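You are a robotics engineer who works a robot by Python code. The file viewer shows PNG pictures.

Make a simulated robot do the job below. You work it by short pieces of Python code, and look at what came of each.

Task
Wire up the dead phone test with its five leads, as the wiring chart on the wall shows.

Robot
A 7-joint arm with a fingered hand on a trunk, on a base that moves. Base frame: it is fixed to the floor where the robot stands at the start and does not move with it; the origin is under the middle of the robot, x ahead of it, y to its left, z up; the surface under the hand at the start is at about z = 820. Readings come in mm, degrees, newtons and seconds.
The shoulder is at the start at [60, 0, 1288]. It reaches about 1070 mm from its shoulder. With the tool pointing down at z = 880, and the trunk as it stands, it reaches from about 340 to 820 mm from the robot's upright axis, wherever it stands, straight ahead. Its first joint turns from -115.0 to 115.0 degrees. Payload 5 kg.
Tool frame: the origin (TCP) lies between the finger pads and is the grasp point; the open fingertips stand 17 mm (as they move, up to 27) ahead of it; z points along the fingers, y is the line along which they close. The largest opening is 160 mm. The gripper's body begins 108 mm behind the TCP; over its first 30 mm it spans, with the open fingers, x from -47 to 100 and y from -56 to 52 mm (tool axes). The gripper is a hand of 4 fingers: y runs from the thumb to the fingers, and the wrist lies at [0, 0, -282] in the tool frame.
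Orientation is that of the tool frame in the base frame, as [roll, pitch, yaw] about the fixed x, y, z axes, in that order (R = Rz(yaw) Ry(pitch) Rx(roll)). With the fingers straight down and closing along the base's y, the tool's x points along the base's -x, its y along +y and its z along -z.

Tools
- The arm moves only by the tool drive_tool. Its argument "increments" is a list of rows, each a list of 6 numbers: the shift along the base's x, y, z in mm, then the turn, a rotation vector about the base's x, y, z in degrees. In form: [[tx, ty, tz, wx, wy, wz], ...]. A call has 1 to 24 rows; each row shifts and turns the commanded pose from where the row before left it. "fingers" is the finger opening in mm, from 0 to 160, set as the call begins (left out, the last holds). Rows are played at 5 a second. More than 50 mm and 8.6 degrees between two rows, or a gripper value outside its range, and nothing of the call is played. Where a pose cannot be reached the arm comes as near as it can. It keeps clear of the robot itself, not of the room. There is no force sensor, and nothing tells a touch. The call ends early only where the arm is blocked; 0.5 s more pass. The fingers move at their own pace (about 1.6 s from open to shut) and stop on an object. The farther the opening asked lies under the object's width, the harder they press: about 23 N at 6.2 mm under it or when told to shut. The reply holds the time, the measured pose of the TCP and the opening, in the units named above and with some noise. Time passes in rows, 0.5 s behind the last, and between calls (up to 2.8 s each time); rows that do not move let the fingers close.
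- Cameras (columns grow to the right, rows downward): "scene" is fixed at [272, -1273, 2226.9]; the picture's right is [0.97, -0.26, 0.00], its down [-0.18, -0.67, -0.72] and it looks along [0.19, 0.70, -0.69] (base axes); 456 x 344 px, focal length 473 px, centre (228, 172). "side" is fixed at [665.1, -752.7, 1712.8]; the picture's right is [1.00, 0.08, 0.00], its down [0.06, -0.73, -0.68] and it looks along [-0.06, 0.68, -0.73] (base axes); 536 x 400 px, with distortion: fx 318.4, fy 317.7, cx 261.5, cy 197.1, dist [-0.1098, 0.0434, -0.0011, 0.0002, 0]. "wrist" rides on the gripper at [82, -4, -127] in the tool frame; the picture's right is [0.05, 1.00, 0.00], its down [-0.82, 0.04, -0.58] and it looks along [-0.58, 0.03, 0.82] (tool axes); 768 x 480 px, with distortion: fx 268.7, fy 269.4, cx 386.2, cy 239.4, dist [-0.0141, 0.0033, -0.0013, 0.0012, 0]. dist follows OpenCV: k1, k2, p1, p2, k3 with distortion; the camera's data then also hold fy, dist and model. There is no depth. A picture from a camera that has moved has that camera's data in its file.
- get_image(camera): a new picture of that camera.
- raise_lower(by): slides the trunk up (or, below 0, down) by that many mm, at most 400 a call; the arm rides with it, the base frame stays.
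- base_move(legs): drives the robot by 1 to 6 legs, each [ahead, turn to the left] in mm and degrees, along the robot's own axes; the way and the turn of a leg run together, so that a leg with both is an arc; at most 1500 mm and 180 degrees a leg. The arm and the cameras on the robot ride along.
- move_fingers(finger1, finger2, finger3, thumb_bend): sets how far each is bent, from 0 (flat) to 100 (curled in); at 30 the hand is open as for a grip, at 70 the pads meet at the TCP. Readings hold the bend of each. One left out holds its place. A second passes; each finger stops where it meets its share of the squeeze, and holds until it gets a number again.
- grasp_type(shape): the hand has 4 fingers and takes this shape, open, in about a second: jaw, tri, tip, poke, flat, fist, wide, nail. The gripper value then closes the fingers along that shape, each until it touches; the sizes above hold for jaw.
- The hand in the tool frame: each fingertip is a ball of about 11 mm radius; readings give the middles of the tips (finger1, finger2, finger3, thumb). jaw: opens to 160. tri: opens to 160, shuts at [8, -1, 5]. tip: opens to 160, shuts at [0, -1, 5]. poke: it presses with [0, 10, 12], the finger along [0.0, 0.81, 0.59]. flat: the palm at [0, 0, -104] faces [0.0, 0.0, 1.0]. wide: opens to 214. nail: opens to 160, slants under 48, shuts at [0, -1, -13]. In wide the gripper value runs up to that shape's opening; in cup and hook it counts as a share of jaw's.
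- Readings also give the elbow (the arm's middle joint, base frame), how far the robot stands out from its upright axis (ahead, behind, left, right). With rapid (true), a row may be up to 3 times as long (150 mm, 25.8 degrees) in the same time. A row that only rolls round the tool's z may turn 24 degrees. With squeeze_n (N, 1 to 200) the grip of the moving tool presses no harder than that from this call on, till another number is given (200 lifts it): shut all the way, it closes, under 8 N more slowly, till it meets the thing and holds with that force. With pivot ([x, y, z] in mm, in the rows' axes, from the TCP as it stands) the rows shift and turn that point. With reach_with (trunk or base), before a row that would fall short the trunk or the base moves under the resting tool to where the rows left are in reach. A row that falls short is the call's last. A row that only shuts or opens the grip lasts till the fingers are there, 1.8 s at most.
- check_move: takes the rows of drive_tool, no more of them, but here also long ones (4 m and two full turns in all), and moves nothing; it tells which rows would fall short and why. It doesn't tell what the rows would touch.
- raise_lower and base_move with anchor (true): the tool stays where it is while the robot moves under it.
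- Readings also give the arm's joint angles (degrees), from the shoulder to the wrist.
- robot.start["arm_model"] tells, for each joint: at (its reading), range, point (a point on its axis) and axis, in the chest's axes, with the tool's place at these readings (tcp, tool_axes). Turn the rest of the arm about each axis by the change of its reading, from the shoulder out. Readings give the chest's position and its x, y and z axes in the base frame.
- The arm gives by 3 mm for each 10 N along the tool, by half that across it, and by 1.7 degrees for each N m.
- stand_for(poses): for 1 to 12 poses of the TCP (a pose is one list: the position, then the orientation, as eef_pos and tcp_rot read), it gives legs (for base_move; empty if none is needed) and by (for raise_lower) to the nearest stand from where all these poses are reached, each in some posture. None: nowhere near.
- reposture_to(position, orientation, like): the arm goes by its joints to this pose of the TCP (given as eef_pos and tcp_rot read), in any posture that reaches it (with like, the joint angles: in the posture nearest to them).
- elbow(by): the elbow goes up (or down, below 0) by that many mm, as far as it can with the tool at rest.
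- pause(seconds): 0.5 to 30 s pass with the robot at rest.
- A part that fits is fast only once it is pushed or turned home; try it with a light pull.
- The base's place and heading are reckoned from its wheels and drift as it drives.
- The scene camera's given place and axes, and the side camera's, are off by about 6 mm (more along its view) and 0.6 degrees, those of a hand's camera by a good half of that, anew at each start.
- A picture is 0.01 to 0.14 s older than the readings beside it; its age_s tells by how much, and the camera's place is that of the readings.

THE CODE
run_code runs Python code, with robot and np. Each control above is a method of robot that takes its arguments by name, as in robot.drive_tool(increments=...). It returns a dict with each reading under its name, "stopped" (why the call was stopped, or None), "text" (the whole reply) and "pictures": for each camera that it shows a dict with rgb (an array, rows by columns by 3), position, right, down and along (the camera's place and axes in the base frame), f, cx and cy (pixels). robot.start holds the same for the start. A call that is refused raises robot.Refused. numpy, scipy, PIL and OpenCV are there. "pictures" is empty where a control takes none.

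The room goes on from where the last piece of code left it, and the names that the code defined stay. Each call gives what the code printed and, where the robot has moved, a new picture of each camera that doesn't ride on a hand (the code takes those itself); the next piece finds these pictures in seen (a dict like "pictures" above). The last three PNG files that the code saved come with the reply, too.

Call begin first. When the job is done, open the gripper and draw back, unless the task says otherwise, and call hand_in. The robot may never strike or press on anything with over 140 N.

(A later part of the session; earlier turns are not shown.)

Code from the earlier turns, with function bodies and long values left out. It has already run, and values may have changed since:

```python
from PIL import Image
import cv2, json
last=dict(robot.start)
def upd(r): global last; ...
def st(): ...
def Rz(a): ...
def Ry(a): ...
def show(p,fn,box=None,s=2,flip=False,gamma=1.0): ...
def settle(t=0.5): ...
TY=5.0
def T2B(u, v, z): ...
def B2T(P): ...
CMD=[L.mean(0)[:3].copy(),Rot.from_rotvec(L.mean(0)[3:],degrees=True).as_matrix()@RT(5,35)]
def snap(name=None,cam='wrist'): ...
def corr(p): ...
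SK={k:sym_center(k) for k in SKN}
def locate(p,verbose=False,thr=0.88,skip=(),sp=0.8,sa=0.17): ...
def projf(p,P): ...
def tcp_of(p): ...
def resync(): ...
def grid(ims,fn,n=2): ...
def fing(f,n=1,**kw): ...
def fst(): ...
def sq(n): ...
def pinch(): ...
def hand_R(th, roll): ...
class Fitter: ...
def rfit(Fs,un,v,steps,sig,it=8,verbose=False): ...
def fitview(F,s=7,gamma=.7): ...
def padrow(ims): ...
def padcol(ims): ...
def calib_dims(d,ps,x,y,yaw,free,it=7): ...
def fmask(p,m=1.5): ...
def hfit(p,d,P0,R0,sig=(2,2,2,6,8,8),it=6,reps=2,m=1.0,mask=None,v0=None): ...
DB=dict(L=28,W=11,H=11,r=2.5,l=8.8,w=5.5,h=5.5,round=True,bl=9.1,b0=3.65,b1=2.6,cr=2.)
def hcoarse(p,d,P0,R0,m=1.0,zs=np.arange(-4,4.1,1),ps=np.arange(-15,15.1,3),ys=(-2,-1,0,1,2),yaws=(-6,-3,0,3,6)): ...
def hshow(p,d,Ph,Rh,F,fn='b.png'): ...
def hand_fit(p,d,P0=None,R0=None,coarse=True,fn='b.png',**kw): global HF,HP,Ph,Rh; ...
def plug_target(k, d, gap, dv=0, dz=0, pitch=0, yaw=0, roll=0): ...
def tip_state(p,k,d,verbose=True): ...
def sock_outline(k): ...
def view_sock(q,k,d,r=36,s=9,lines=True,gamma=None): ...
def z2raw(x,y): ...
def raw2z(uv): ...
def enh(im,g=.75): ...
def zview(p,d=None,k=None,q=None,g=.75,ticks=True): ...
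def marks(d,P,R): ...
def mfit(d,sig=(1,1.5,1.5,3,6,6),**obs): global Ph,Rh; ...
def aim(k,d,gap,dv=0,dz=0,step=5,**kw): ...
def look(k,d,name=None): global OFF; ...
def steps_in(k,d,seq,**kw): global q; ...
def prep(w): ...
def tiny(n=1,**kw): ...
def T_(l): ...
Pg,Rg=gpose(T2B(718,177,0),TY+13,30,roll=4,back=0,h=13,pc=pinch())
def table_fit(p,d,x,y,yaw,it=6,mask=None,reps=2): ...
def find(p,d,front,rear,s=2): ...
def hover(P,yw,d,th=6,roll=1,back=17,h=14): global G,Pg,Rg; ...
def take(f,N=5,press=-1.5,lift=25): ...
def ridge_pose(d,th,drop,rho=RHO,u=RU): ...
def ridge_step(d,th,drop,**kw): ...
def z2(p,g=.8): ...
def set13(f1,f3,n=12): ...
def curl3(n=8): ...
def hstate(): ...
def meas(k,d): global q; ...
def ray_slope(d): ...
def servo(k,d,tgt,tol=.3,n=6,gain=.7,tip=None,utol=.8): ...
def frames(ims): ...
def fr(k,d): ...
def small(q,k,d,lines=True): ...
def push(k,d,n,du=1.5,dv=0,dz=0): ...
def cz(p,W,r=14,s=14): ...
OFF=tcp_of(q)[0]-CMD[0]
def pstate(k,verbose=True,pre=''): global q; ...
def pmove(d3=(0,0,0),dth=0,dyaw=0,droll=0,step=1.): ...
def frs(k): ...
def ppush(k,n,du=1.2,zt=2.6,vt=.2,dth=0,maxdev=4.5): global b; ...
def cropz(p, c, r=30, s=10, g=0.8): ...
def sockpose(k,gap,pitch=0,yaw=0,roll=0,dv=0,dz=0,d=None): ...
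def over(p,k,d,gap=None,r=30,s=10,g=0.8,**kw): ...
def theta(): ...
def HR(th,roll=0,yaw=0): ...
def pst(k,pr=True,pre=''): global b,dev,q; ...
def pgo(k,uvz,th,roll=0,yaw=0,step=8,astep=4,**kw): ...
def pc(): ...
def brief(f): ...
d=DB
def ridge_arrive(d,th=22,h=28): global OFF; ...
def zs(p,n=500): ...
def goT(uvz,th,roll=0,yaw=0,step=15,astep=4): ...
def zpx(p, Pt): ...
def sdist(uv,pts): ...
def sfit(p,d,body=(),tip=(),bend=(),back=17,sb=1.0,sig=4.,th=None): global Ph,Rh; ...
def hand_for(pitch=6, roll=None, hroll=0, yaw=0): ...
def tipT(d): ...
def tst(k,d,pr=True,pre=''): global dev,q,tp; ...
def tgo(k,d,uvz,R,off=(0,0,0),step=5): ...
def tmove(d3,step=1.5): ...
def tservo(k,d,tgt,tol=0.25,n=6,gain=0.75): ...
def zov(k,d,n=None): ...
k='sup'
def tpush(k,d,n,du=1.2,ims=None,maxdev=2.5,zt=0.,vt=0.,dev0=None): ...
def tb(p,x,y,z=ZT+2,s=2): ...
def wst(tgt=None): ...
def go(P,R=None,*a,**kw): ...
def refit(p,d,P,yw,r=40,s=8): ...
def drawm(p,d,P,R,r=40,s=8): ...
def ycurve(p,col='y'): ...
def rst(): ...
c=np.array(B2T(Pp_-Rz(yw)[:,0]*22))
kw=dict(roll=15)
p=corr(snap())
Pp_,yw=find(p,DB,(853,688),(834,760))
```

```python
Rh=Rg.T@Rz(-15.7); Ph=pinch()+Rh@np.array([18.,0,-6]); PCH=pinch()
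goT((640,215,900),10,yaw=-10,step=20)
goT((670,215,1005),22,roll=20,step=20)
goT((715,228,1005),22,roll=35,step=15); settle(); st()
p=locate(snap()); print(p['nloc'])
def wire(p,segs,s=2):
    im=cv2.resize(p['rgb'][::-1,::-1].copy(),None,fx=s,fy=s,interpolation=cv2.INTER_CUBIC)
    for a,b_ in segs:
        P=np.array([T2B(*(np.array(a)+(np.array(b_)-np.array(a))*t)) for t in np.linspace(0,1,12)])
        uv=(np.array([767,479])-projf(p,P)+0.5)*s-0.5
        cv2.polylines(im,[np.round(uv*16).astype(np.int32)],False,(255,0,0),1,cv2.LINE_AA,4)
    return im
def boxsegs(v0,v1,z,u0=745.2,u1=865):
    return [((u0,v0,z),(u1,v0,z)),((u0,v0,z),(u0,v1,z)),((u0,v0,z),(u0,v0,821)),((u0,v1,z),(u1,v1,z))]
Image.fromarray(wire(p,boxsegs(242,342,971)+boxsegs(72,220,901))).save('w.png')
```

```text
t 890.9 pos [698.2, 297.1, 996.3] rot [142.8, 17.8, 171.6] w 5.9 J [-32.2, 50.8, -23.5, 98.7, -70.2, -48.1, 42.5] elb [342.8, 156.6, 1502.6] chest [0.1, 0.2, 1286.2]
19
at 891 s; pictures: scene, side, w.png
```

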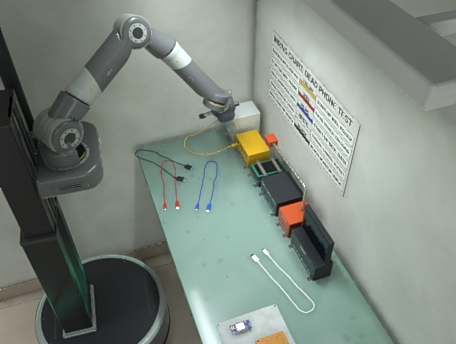

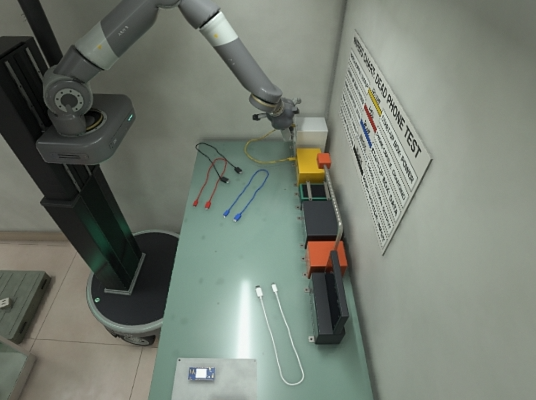

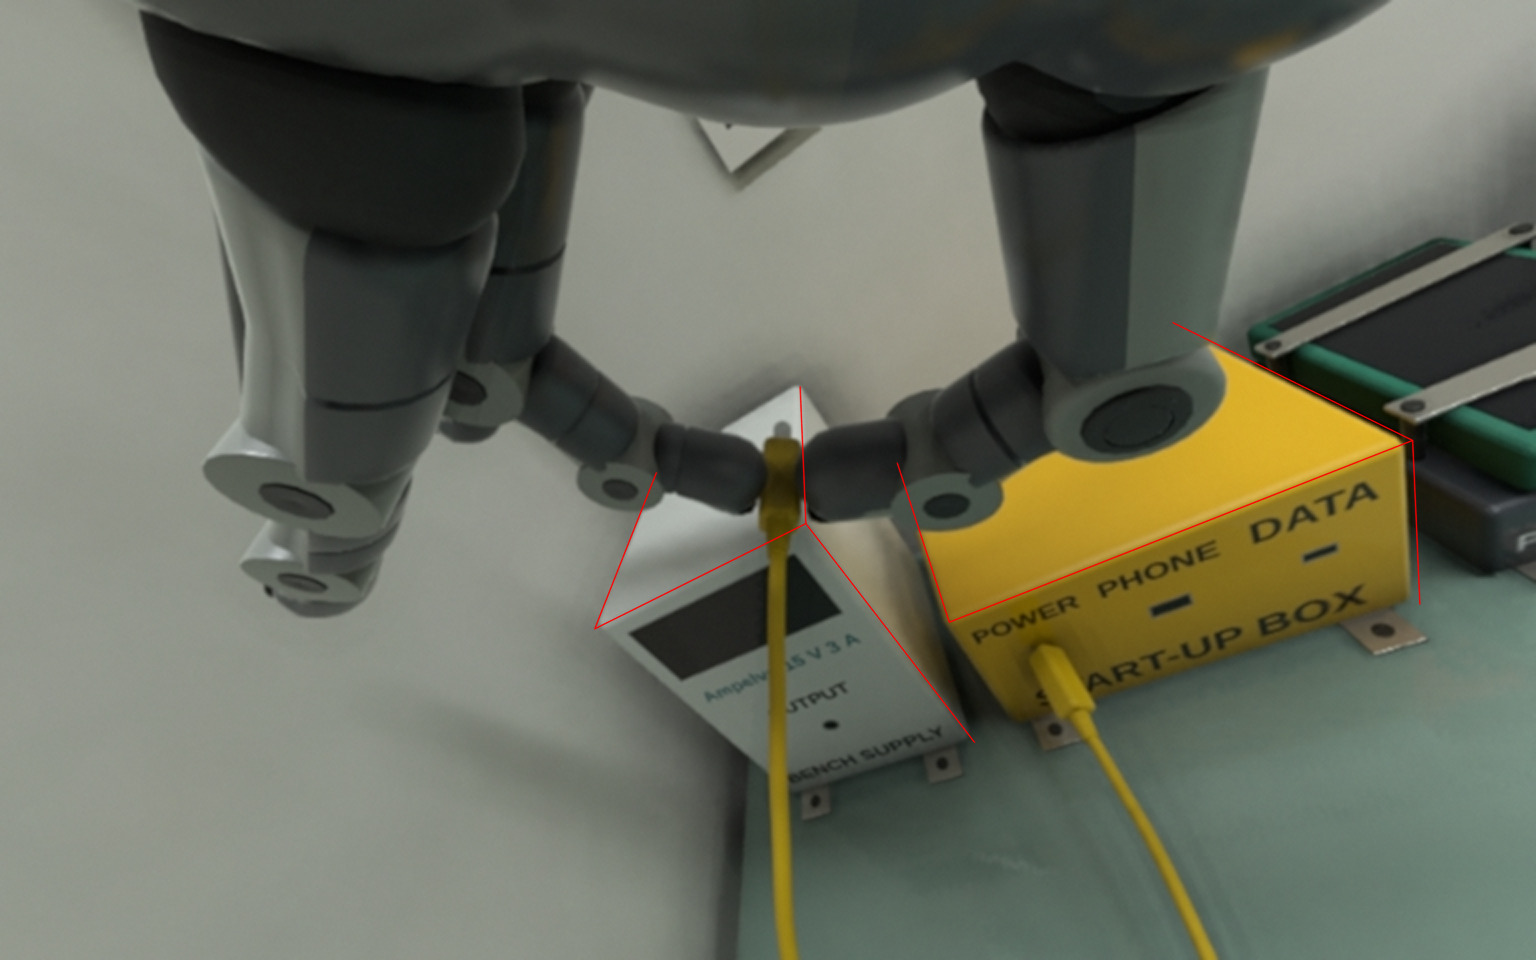

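```python
RV,RZ=242.6,971.1; RHO=35
def rstep(d,th,dr,u=765):
    return ridge_step(d,th,dr,rho=RHO,u=u)
def rarrive(d,th=22,h=24):
    global OFF
    P,R=ridge_pose(d,th,h,rho=RHO); go(P,R,step=12,astep=5); settle()
    qq=locate(snap()); OFF=tcp_of(qq)[0]-CMD[0]; print('OFF',OFF,qq['nloc']); return qq
qq=rarrive(d); ims=[zs(qq,400)]
for th,dr in ((22,12),(22,7),(22,4),(24,1.5),(26,-0.5)):
    p=rstep(d,th,dr); ims.append(zs(p,400))
grid(ims,'a.png',3)
```

```text
OFF [1.4  0.89 2.43] 18
th 22 drop 12 actual [-0.45  0.39 12.55] n 16 5.9 [-0.1, 13.4, -12.2] [0.4, -17.5, -14.1]
go err [ 2.49 -0.97  3.9 ] [ 0.05  0.06 -0.14]
th 22 drop 7 actual [0.64 0.19 8.91] n 16 6.4 [-0.1, 13.4, -12.2] [0.4, -17.5, -14.1]
go err [ 3.14 -2.48  3.16] [ 0.03 -0.04 -0.24]
th 22 drop 4 actual [ 0.89 -0.27  6.9 ] n 16 6.7 [-0.1, 13.4, -12.2] [0.4, -17.5, -14.1]
th 24 drop 1.5 actual [-0.62  0.56  3.13] n 15 5.7 [0.7, 11.7, -13.1] [-0.5, -16.2, -14.2]
go err [ 2.47 -0.69  3.92] [ 0.06 -0.07 -0.24]
th 26 drop -0.5 actual [-0.42  0.07  2.98] n 15 6.4 [0.7, 11.7, -13.1] [0.3, -16.2, -15.2]
at 901 s; pictures: scene, side, a.png
```

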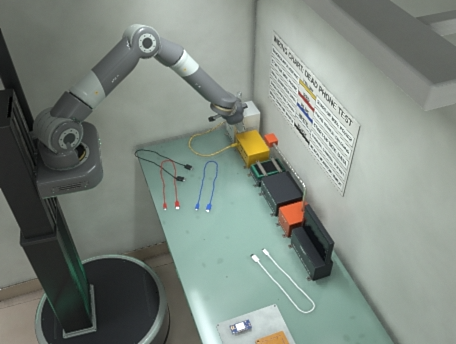

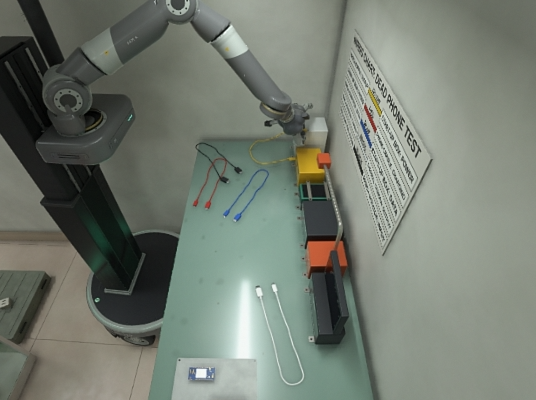

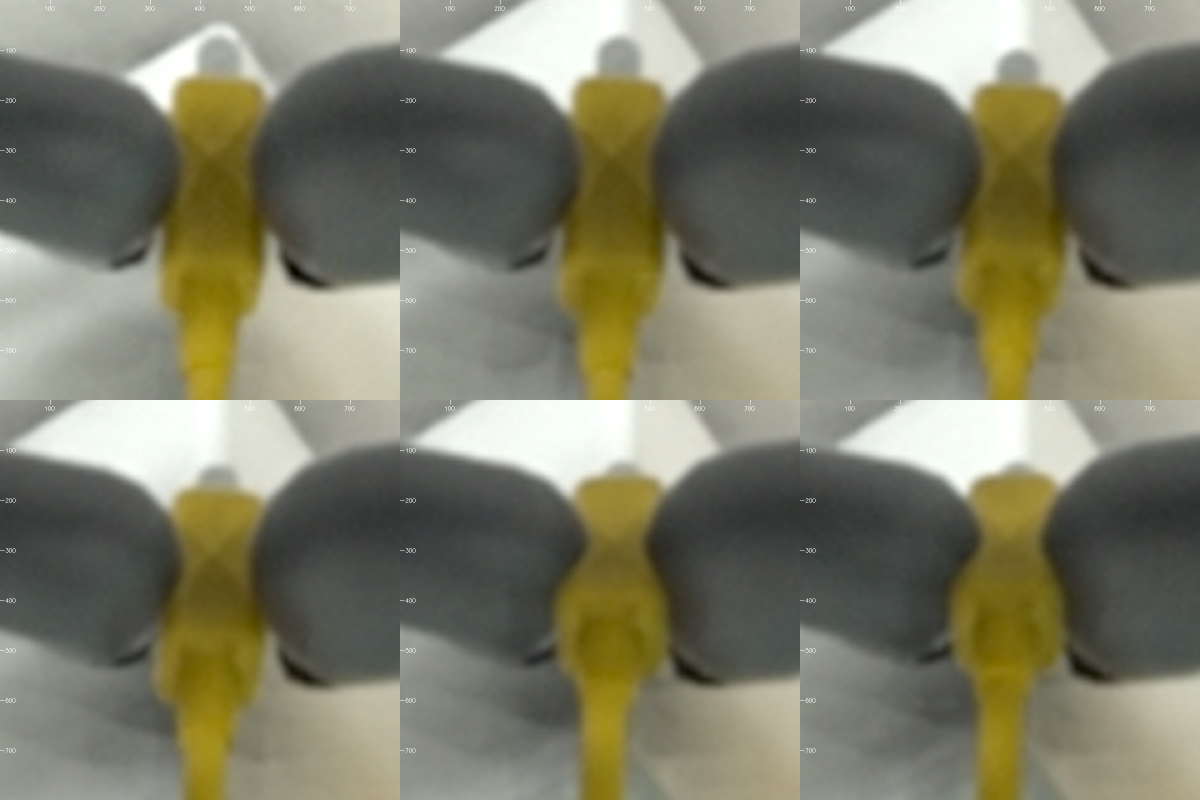

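```python
fing(0,squeeze_n=9); settle(); fst()
ims=[]
for th in (33,40,47):
    p=rstep(d,th,1.0); ims.append(zs(p,400))
curl3(18); p=snap(); ims.append(zs(p,400))
for th in (40,33):
    p=rstep(d,th,1.0); ims.append(zs(p,400))
grid(ims,'a.png',3)
```

```text
z [747.6, 312.6, 967.2] w 5.3 [18.0, 74.0, 27.0, 87.0] [[29.1, 103.6, 1.5], [0.7, 11.7, -13.1], [-29.8, 94.7, 4.2], [0.3, -16.2, -15.2]]
th 33 drop 1.0 actual [ 0.06 -0.05  3.08] n 14 5.6 [0.0, 11.9, -11.4] [-0.2, -15.3, -15.6]
th 40 drop 1.0 actual [-0.46  0.02  2.97] n 10 5.2 [0.0, 11.9, -11.4] [-0.2, -15.3, -15.6]
th 47 drop 1.0 actual [-0.13  0.03  2.9 ] n 9 4.7 [0.0, 11.9, -11.4] [-0.2, -15.3, -15.6]
curl3 16  z [748.8, 309.5, 969.8] w 107.7 [18.0, 73.0, 97.0, 57.0] [[30.2, 103.9, 1.1], [-0.6, 12.0, -12.1], [-30.3, -26.3, -44.6], [0.3, -13.2, -15.1]]
th 40 drop 1.0 actual [0.67 0.39 2.41] n 10 109.3 [-0.7, 13.0, -12.1] [0.1, -14.6, -13.5]
th 33 drop 1.0 actual [0.08 0.75 2.5 ] n 14 109.1 [-0.9, 13.1, -11.6] [0.6, -15.1, -14.4]
at 927 s; pictures: scene, side, a.png
```

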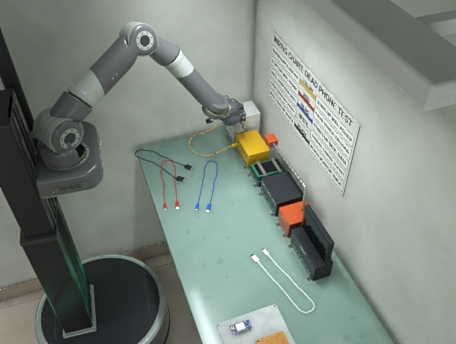

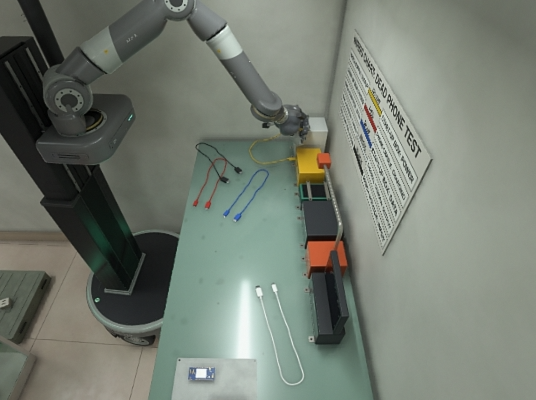

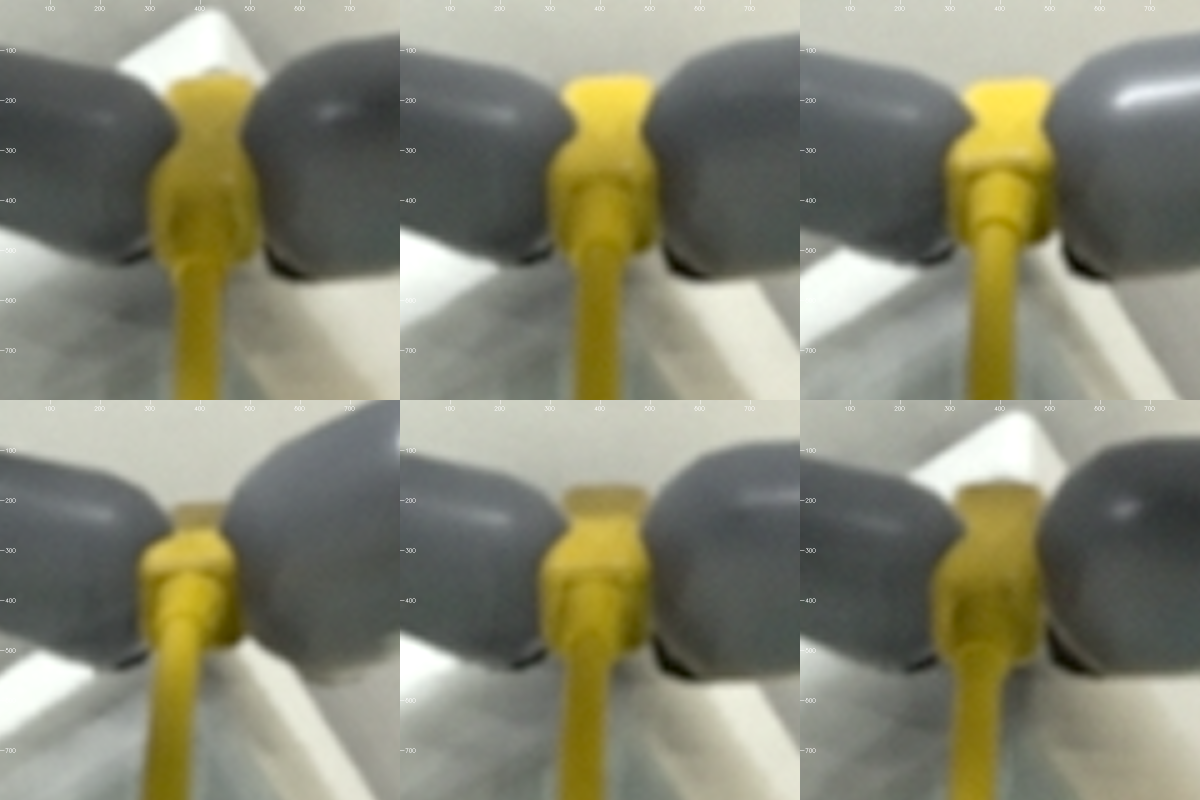

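```python
curl3(3)
RHO=42
p=rstep(d,30,1.5); ims=[zs(p,400)]
for i in range(14):
    upd(robot.move_fingers(finger1=46))
    if last['bend'][0]>=45: break
print(i); fst(); settle(); p=snap(); ims.append(zs(p,400))
for th,dr in ((25,0.5),(22,0.5),(22,12)):
    p=rstep(d,th,dr); ims.append(zs(p,400))
grid(ims,'a.png',3); show(p,'w.png',None,1.2,True)
```

```text
curl3 1  z [748.1, 310.9, 968.4] w 109.1 [18.0, 73.0, 100.0, 62.0] [[30.2, 103.9, 1.1], [-0.2, 14.1, -10.6], [-29.9, -24.8, -52.8], [0.6, -15.1, -14.4]]
th 30 drop 1.5 actual [-0.79 -0.13  2.83] n 14 108.7 [0.3, 14.4, -11.4] [-0.6, -13.4, -15.7]
9
  z [746.4, 312.1, 967.7] w 69.2 [45.0, 73.0, 100.0, 62.0] [[30.0, 61.3, 6.8], [0.0, 12.4, -10.8], [-29.9, -24.8, -52.8], [-0.5, -13.5, -15.9]]
th 25 drop 0.5 actual [-0.66  0.16  1.44] n 15 66.8 [0.4, 15.1, -11.0] [0.4, -14.4, -15.0]
th 22 drop 0.5 actual [-0.26  0.17  1.91] n 16 67.1 [0.4, 15.1, -11.0] [-0.4, -13.8, -15.8]
th 22 drop 12 actual [-0.13 -0.12 11.6 ] n 16 66.6 [0.6, 13.7, -9.8] [-0.6, -14.5, -15.4]
at 947 s; pictures: scene, side, a.png, w.png
```

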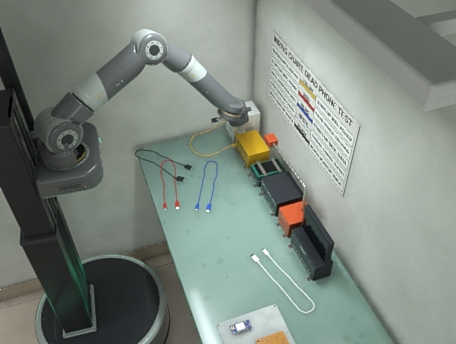

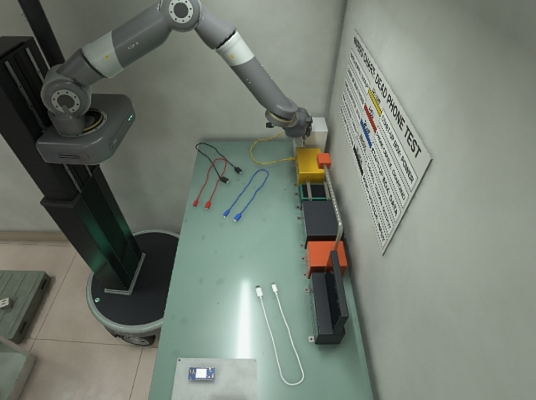

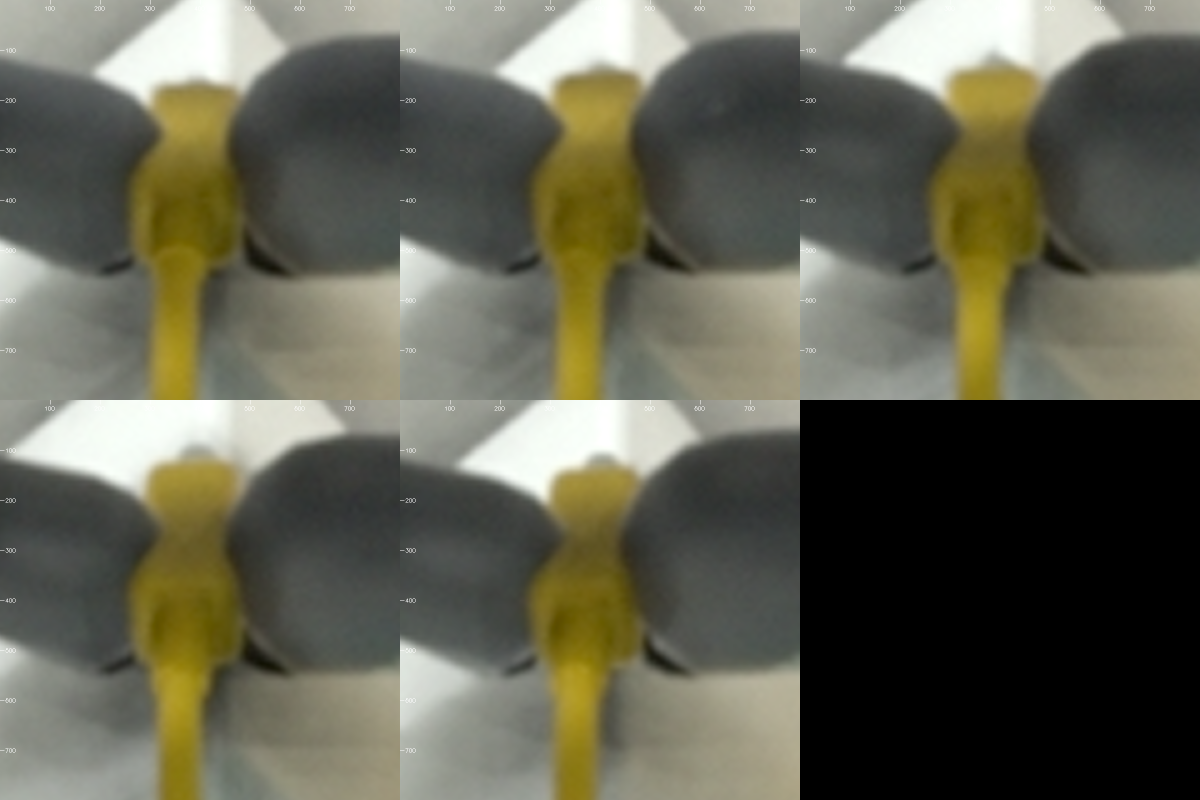

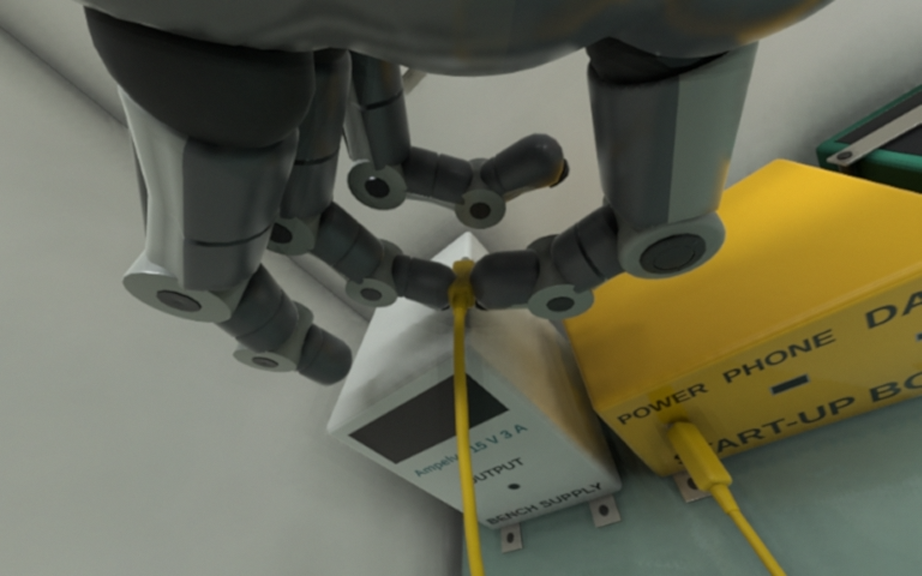

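```python
P,R=ridge_pose(d,22,28,rho=RHO); go(P,R,step=8)
PCH=pinch()
goT((700,232,995),26,roll=30,step=20)
goT((690,270,940),30,roll=12,step=20)
goT((698,290,880),32,roll=8,step=15); settle(); st(); fst()
Rh=hand_R(25,0); Ph=pinch()+Rh@np.array([18,0,-1.])
q=p=snap(); Image.fromarray(np.hstack([zview(p),zview(p,d)])).save('z.png'); show(p,'w.png',None,1.2,True)
```

```text
t 952.7 pos [678.2, 351.0, 871.1] rot [170.5, 31.5, 179.9] w 66.6 J [-55.8, 65.8, -30.3, 93.9, -55.4, -14.4, 22.0] elb [282.9, 292.7, 1415.5] chest [-0.1, 0.2, 1287.5]
  z [678.2, 351.0, 871.1] w 66.6 [46.0, 73.0, 100.0, 61.0] [[30.5, 58.6, 6.5], [0.5, 12.9, -10.4], [-29.9, -24.8, -52.8], [0.2, -14.5, -16.6]]
at 953 s; pictures: scene, side, z.png, w.png
```

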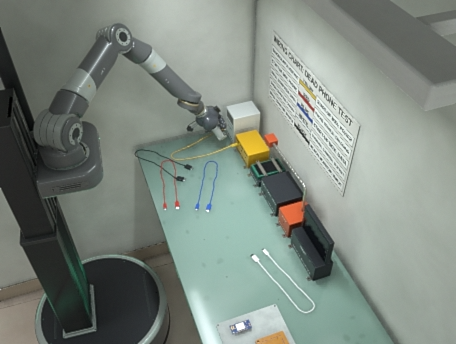

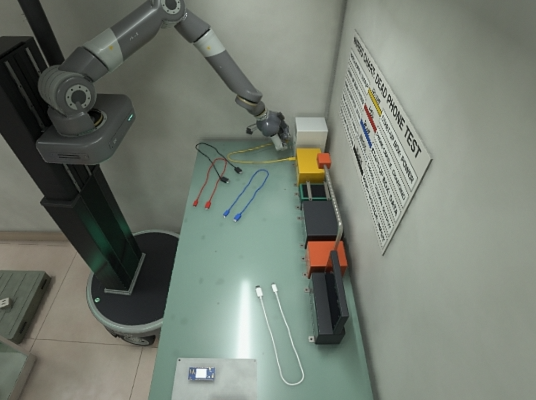

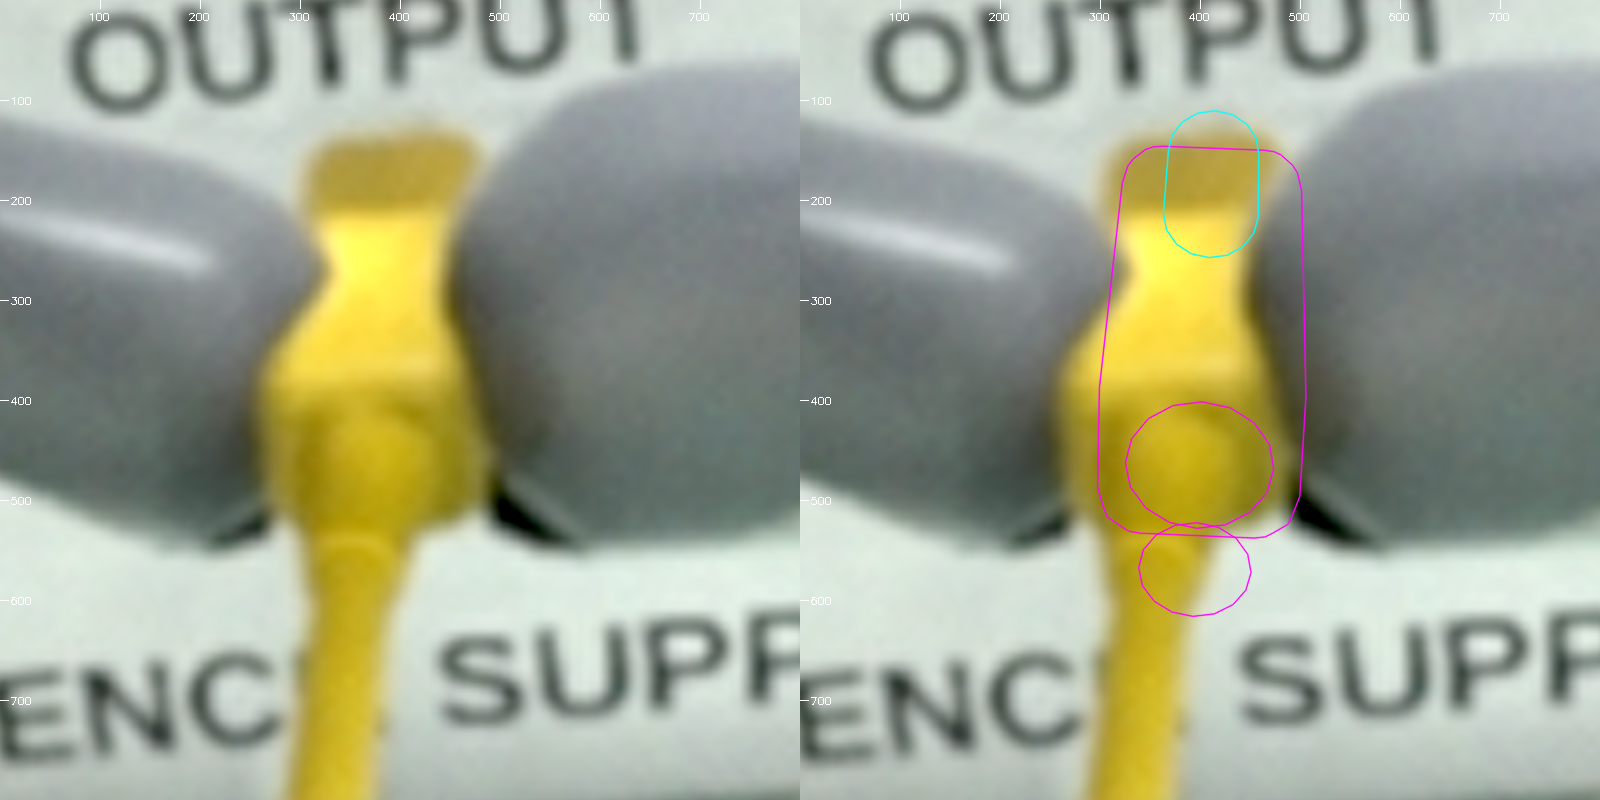

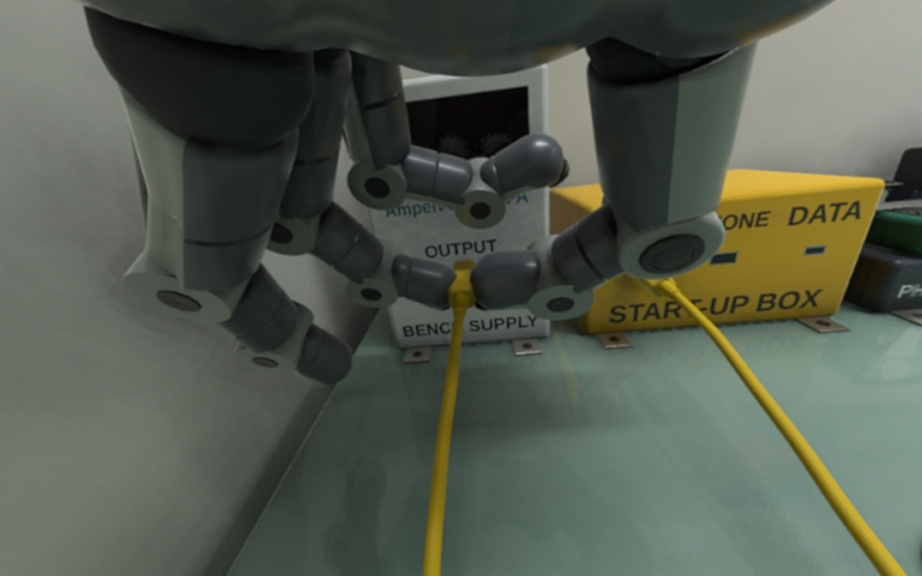

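```python
sfit(p,d,body=[(340,143),(440,132),(304,185),(479,170),(261,390),(271,490),(440,529),(483,480)],bend=[(356,536)],back=18)
RI=hand_for(8,hroll=9)
tgo(k,d,[-9,0,0],RI,off=[1,0.6,1.6]); tst(k,d)
tgo(k,d,[-3,0,0],RI,off=dev); tservo(k,d,[-3,0,0],n=3)
Image.fromarray(zov(k,d)).save('z.png')
```

```text
res [-1.  1. -3. -2.  0.  5. -3.  5. -1.] sd [0.88 0.22 0.44 2.26 0.56 0.65]
shoulder rel pinch [17.8   1.38 -0.66] hand tilt,roll,yaw rel plug [23.13  9.64  2.18]
 tip [-9.39 -0.74  0.59] dev [ 0.61 -0.14  2.19] rpy [-0.2 -7.9 -0.2] f3 11.0 n 9 [0.2, 12.9, -10.5] [0.4, -13.5, -15.0]
servo 2 tip [-3.05  0.05 -0.09] dev [1.21 0.25 2.38] rpy [-0.2 -7.9 -0.2] f3 4.7 n 7 [-0.6, 13.5, -11.5] [0.2, -14.7, -15.6]
at 959 s; pictures: scene, side, z.png
```

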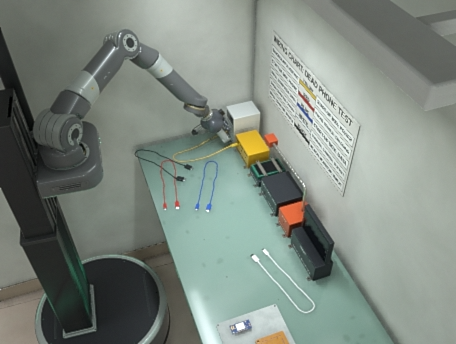

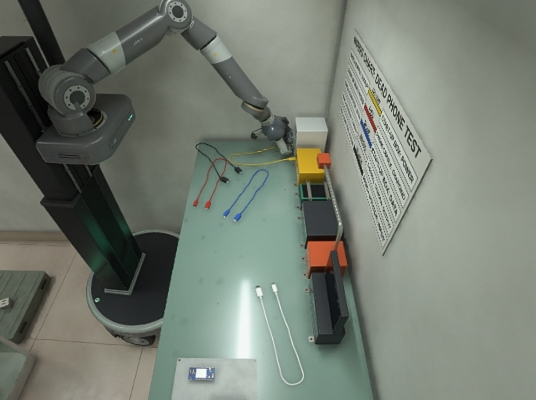

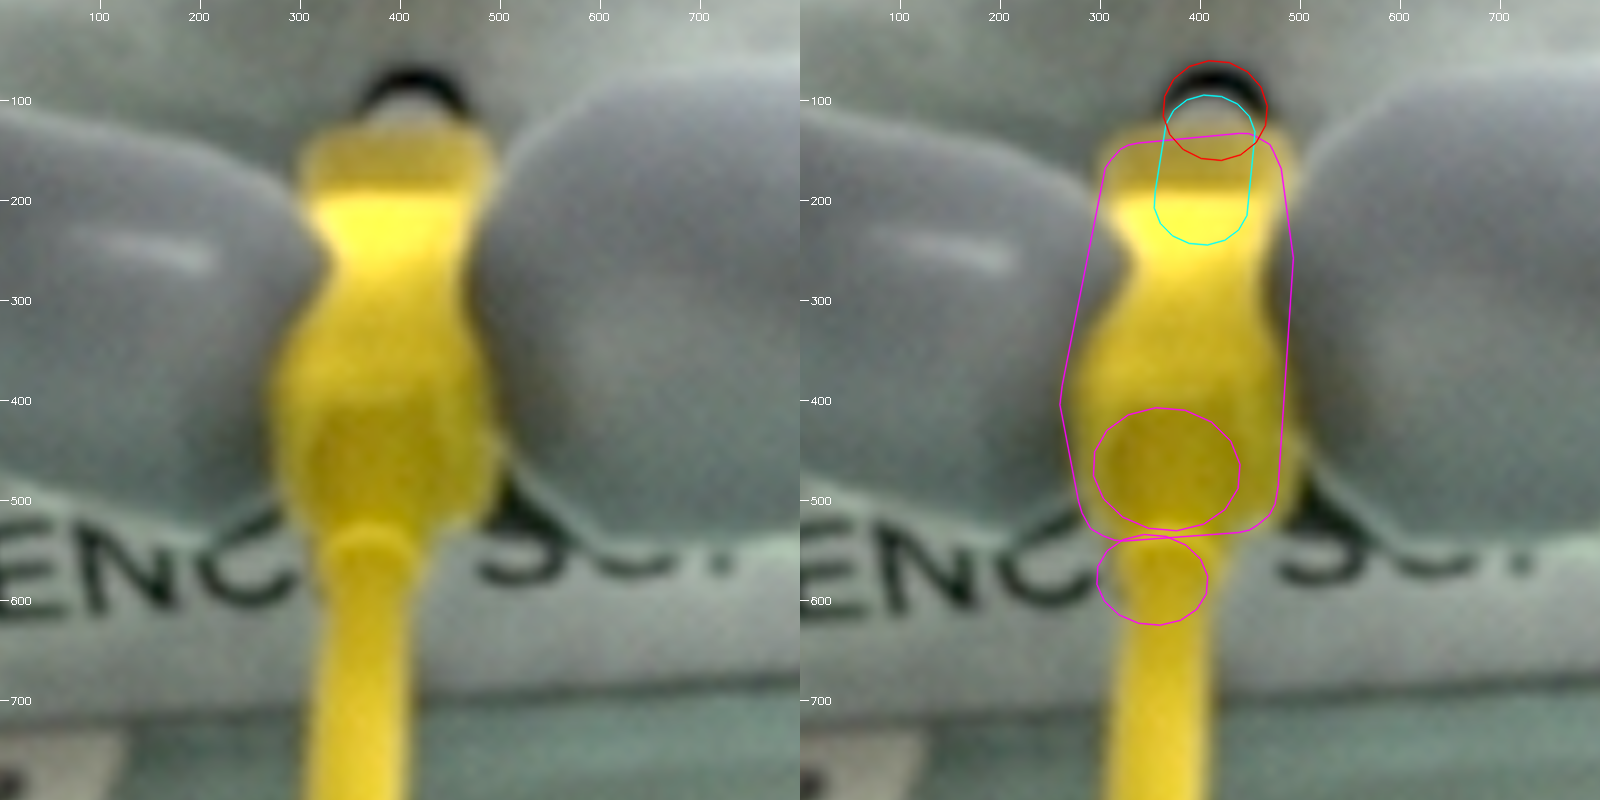

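```python
sfit(q,d,body=[(340,130),(450,122),(301,185),(495,175),(272,390),(280,490),(450,530),(500,470)],tip=[(410,90),(372,108),(447,105)],bend=[(368,524)],back=18)
tservo(k,d,[-2,0,0],n=3,tol=0.2)
ims=[]
def fr2(): return cv2.resize(zview(q,d,k,q),(400,400),interpolation=cv2.INTER_AREA)
for i in range(3):
    tpush(k,d,1,du=1.15,ims=ims)
def tpivot(dth,du=0,dz=0):
    # tilt the hand about the pinch; the plug is assumed to keep its direction
    global Ph,Rh
    pc_=pinch(); P,R=CMD; W=P+R@pc_
    Rn=Rz(TY)@Ry(-dth)@Rz(-TY)@R
    rel=R@(Ph-pc_); Rw=R@Rh
    go(W+T2B(du,0,dz)-Rn@pc_,Rn,step=1.5,astep=1.5); settle()
    Rh=Rn.T@Rw; Ph=pc_+Rn.T@rel
for i in range(3):
    tpivot(3,du=0.9); tst(k,d); ims.append(fr2())
    if dev[0]<-1: break
grid(ims,'a.png',3)
```

```text
res [ 3.  3.  5.  5.  2.  7.  3.  9. -3. -1. -1.  1.] sd [0.85 0.17 0.44 2.12 0.44 0.4 ]
shoulder rel pinch [16.07  0.44  0.25] hand tilt,roll,yaw rel plug [23.31  7.19  1.08]
servo 2 tip [-1.53  0.03  0.24] dev [ 1.56 -0.09  1.77] rpy [ 2.1 -7.7  0.9] f3 1.8 n 7 [-0.6, 13.5, -11.5] [0.5, -14.2, -14.8]
 tip [-0.6   0.52  0.1 ] dev [1.34 0.42 1.77] rpy [ 2.1 -7.8  0.9] f3 0.9 n 7 [-0.6, 13.5, -11.5] [0.5, -14.2, -14.8]
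 tip [-0.33  0.57  0.14] dev [0.45 0.78 1.87] rpy [ 2.1 -7.9  0.9] f3 0.7 n 7 [-0.6, 13.5, -11.5] [-0.2, -13.5, -14.2]
 tip [-0.01 -0.11 -0.13] dev [-0.38  0.45  1.69] rpy [ 2.1 -8.   0.8] f3 0.5 n 7 [-0.5, 13.7, -11.0] [-0.1, -14.2, -15.6]
 tip [ 0.87 -0.58 -0.26] dev [-0.39 -0.02  1.56] rpy [ 1.8 -7.6  1.3] f3 1.2 n 7 [-0.5, 13.7, -11.0] [-0.1, -15.0, -16.2]
 tip [ 2.22 -0.46 -0.01] dev [0.05 0.1  1.81] rpy [ 1.9 -7.3  1.3] f3 1.6 n 6 [-0.5, 13.7, -11.0] [0.2, -14.8, -15.1]
 tip [ 3.82 -1.01 -0.34] dev [ 0.75 -0.45  1.48] rpy [ 2.  -7.3  1.3] f3 1.9 n 5 [-0.5, 13.7, -11.0] [-0.3, -15.5, -15.3]
at 970 s; pictures: scene, side, a.png
```

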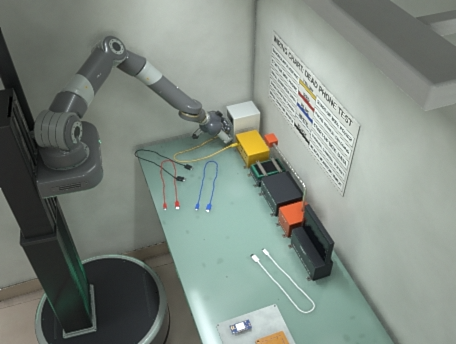

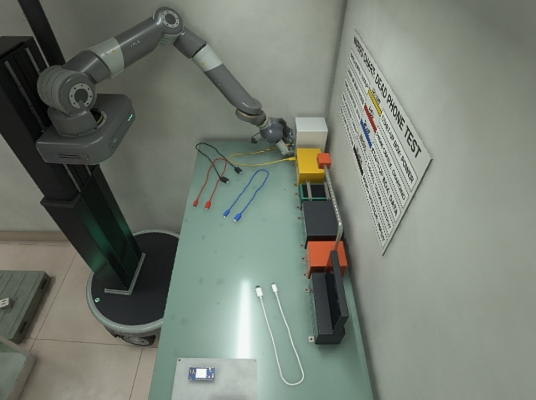

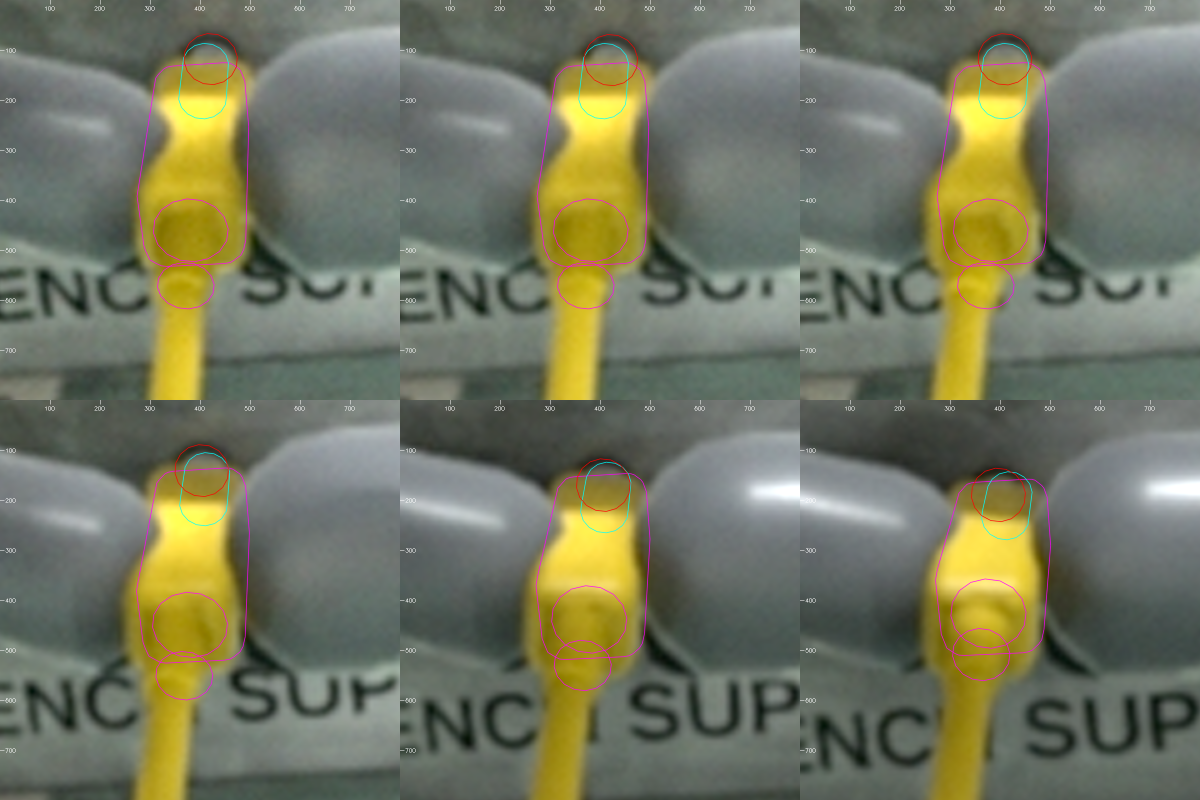

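```python
ims=[]
for i in range(4):
    tpivot(2,du=1.0,dz=0.8); tst(k,d); ims.append(fr2())
    if dev[0]<-1.0: break
grid(ims,'a.png',4); print(theta(), np.array(B2T(tcp_of(q)[0]+tcp_of(q)[1]@pinch()))-SK[k])
```

```text
tip [ 4.63 -1.4   0.09] dev [ 0.56 -0.85  1.11] rpy [ 2.  -7.7  1.3] f3 2.6 n 5 [-0.5, 13.7, -11.0] [-0.1, -14.2, -15.1]
go err [ 2.28 -4.24  2.54] [ 0.58 -0.09 -0.03]
 tip [ 7.49 -5.63  3.61] dev [ 2.43 -5.08  3.83] rpy [ 2.5 -8.   1.1] f3 1.3 n 6 [0.1, 16.2, -10.2] [0.2, -11.9, -16.0]
STOPPED: stopped in row 2: the arm was blocked; the commanded pose is now the measured one
t: 973.5
eef_pos: [709.2, 348.9, 856.9]
tcp_rot: [168.3, 44.3, -178.0]
width: 65.2
shape: fingers
bend: [46.0, 72.0, 99.0, 63.0]
fingertips: [[30.5, 58.6, 6.5], [0.1, 16.4, -10.2], [-29.8, -25.1, -50.9], [0.4, -12.7, -16.7]]
joint angles: [-68.8, 81.5, -47.0, 94.0, -15.9, -30.6, 8.8]
elbow: [226.1, 351.3, 1318.8]
joints allow a turn about the tool's z of: [330.0, -70.0]
trunk travel left (down, up): [-896.0, 94.0]
robot x, y, heading: [-1.1, 4.2, 0.0]
stands out: [727.0, 302.0, 429.0, 345.0]
chest position: [4.0, -8.6, 1287.6]
chest axes: [[1.0, -0.0006, -0.0029], [0.0007, 1.0, 0.0072], [0.0029, -0.0072, 1.0]]
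stopped in row 2: the arm was blocked; the commanded pose is now the measured one
Traceback (most recent call last):
  File "code149", line 3, in <module>
    tpivot(2,du=1.0,dz=0.8); tst(k,d); ims.append(fr2())
    ~~~~~~^^^^^^^^^^^^^^^^^
  File "code148", line 13, in tpivot
    go(W+T2B(du,0,dz)-Rn@pc_,Rn,step=1.5,astep=1.5); settle()
    ~~^^^^^^^^^^^^^^^^^^^^^^^^^^^^^^^^^^^^^^^^^^^^^
  File "code129", line 6, in go
    return _go0(P,R,*a,**kw)
  File "code22", line 14, in go
    print(r['text']); resync(); raise Short('stopped')
                                ^^^^^^^^^^^^^^^^^^^^^^
Short: stopped
at 974 s; pictures: scene, side
```

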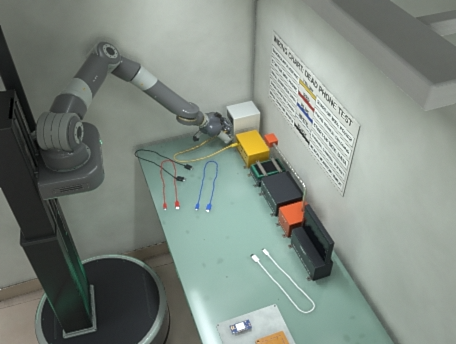

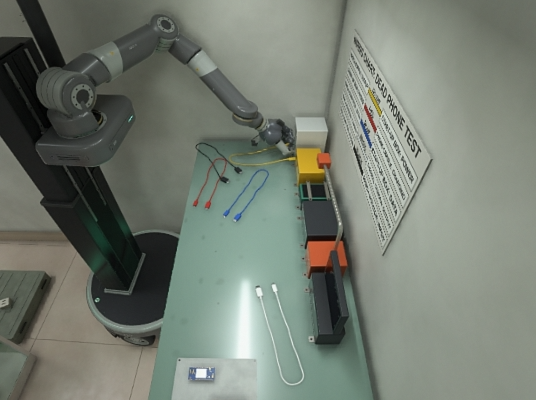

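```python
r=upd(robot.elbow(by=60)); print(r['text'][:200]); st()
settle(); st(); resync()
tst(k,d); Image.fromarray(zov(k,d)).save('z.png')
```

```text
STOPPED: the arm was blocked; the commanded pose is now the measured one
t: 974.3
eef_pos: [707.4, 347.6, 855.1]
tcp_rot: [169.4, 44.3, -177.2]
width: 65.4
shape: fingers
bend: [46.0, 71.0, 99.0, 84.0]
fingertips: [[30.5, 58.6, 6.5], [1.1, 17.9, -10.2], [-29.8, -25.1, -50.
t 974.3 pos [707.4, 347.6, 855.1] rot [169.4, 44.3, -177.2] w 65.4 J [-68.1, 81.3, -46.4, 93.8, -16.4, -29.8, 7.7] elb [231.7, 344.1, 1318.6] chest [-0.1, -7.0, 1285.8]
t 974.8 pos [707.0, 347.3, 854.7] rot [169.5, 44.3, -177.2] w 65.4 J [-68.1, 81.3, -46.4, 93.8, -16.4, -29.8, 7.7] elb [229.5, 348.1, 1319.6] chest [-0.3, -6.9, 1285.9]
 tip [ 5.35 -9.65  1.1 ] dev [-0.14 -0.6  -0.67] rpy [ 1.6 -8.1  0.9] f3 3.5 n 7 [0.0, 16.6, -9.9] [-0.4, -11.7, -16.2]
at 975 s; pictures: scene, side, z.png
```

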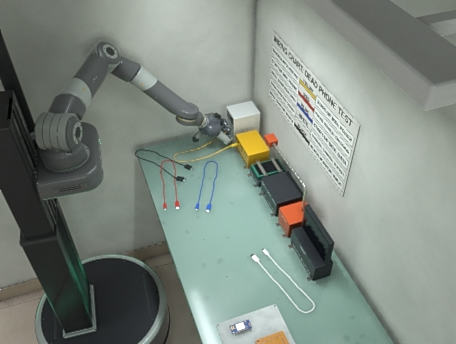

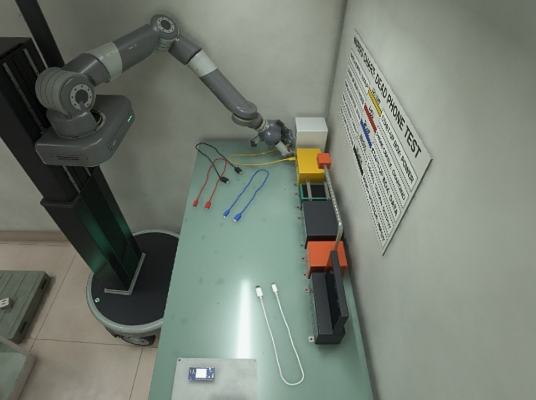

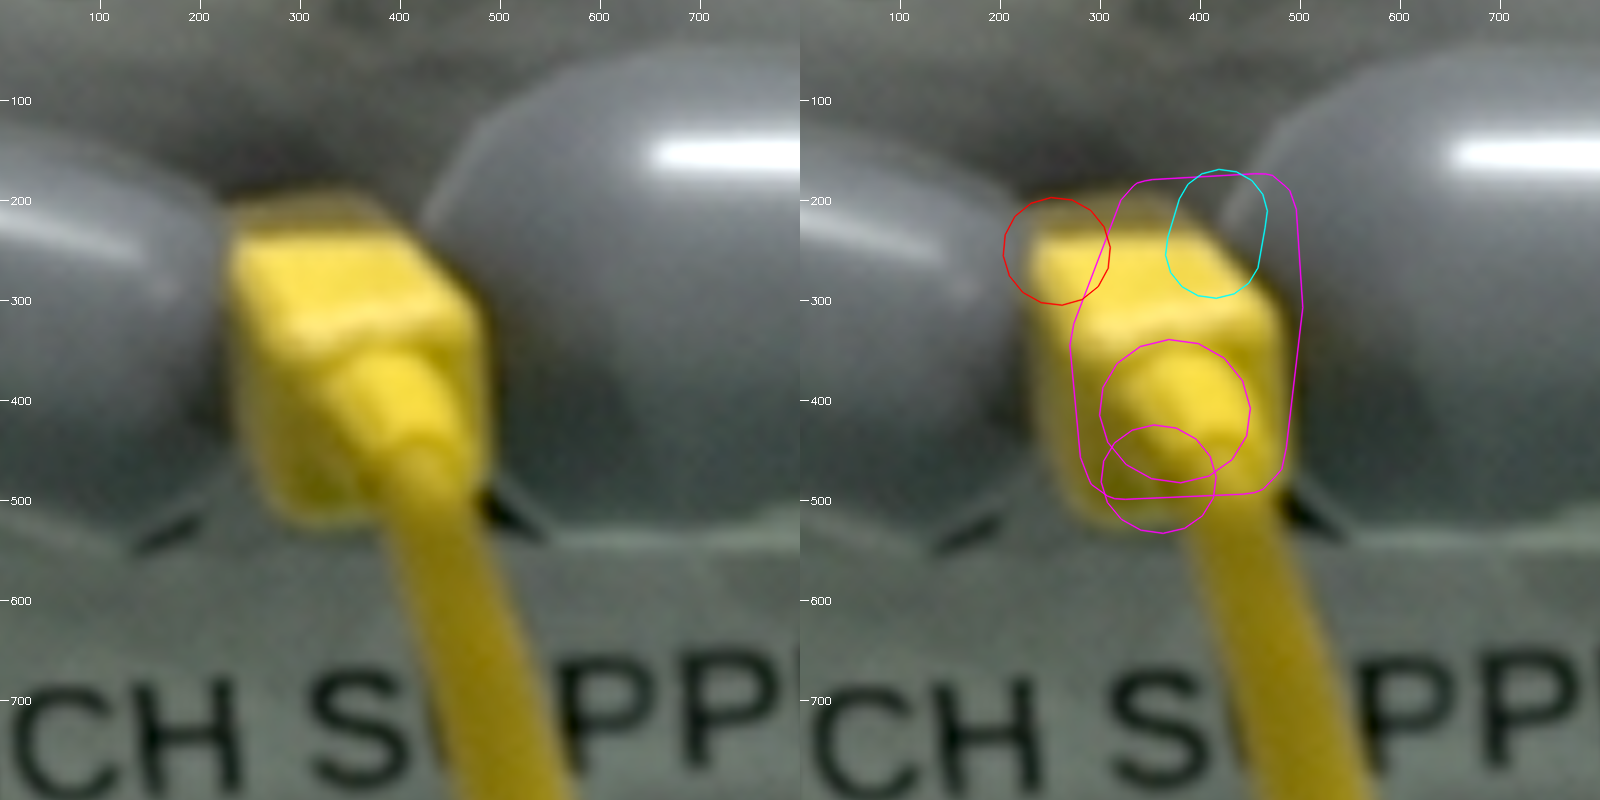

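```python
for i in range(3):
    r=upd(robot.elbow(by=25)); print(r['stopped']); st()
    if not r['stopped']: break
settle(); st(); resync()
tst(k,d); Image.fromarray(zov(k,d)).save('z.png')
```

```text
STOPPED: the arm was blocked; the commanded pose is now the measured one
the arm was blocked; the commanded pose is now the measured one
t 975.6 pos [706.2, 346.4, 853.0] rot [169.7, 44.0, -177.1] w 65.5 J [-67.9, 81.0, -46.2, 94.0, -16.6, -29.7, 7.3] elb [232.9, 346.5, 1321.0] chest [-1.5, -5.9, 1284.9]
STOPPED: the arm was blocked; the commanded pose is now the measured one
the arm was blocked; the commanded pose is now the measured one
t 976.4 pos [706.9, 347.0, 852.9] rot [169.8, 44.3, -176.9] w 65.5 J [-67.8, 81.0, -45.9, 93.8, -16.2, -29.6, 6.6] elb [232.4, 346.4, 1321.9] chest [-0.8, -6.0, 1285.7]
STOPPED: the arm was blocked; the commanded pose is now the measured one
the arm was blocked; the commanded pose is now the measured one
t 977.2 pos [704.1, 347.1, 851.2] rot [169.8, 44.1, -177.0] w 65.8 J [-67.6, 80.7, -45.5, 93.9, -16.0, -29.4, 5.9] elb [236.8, 349.0, 1320.4] chest [-1.6, -5.2, 1284.5]
t 977.7 pos [704.1, 347.2, 851.1] rot [169.8, 44.1, -177.0] w 65.1 J [-67.6, 80.7, -45.5, 93.9, -16.0, -29.4, 5.9] elb [236.8, 349.0, 1320.4] chest [-1.6, -5.2, 1284.5]
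 tip [ 4.03 -8.86 -0.61] dev [ 1.39 -0.01  1.27] rpy [ 1.3 -8.   1. ] f3 4.8 n 8 [-0.1, 17.3, -10.2] [-0.3, -11.9, -16.4]
at 978 s; pictures: scene, side, z.png
```

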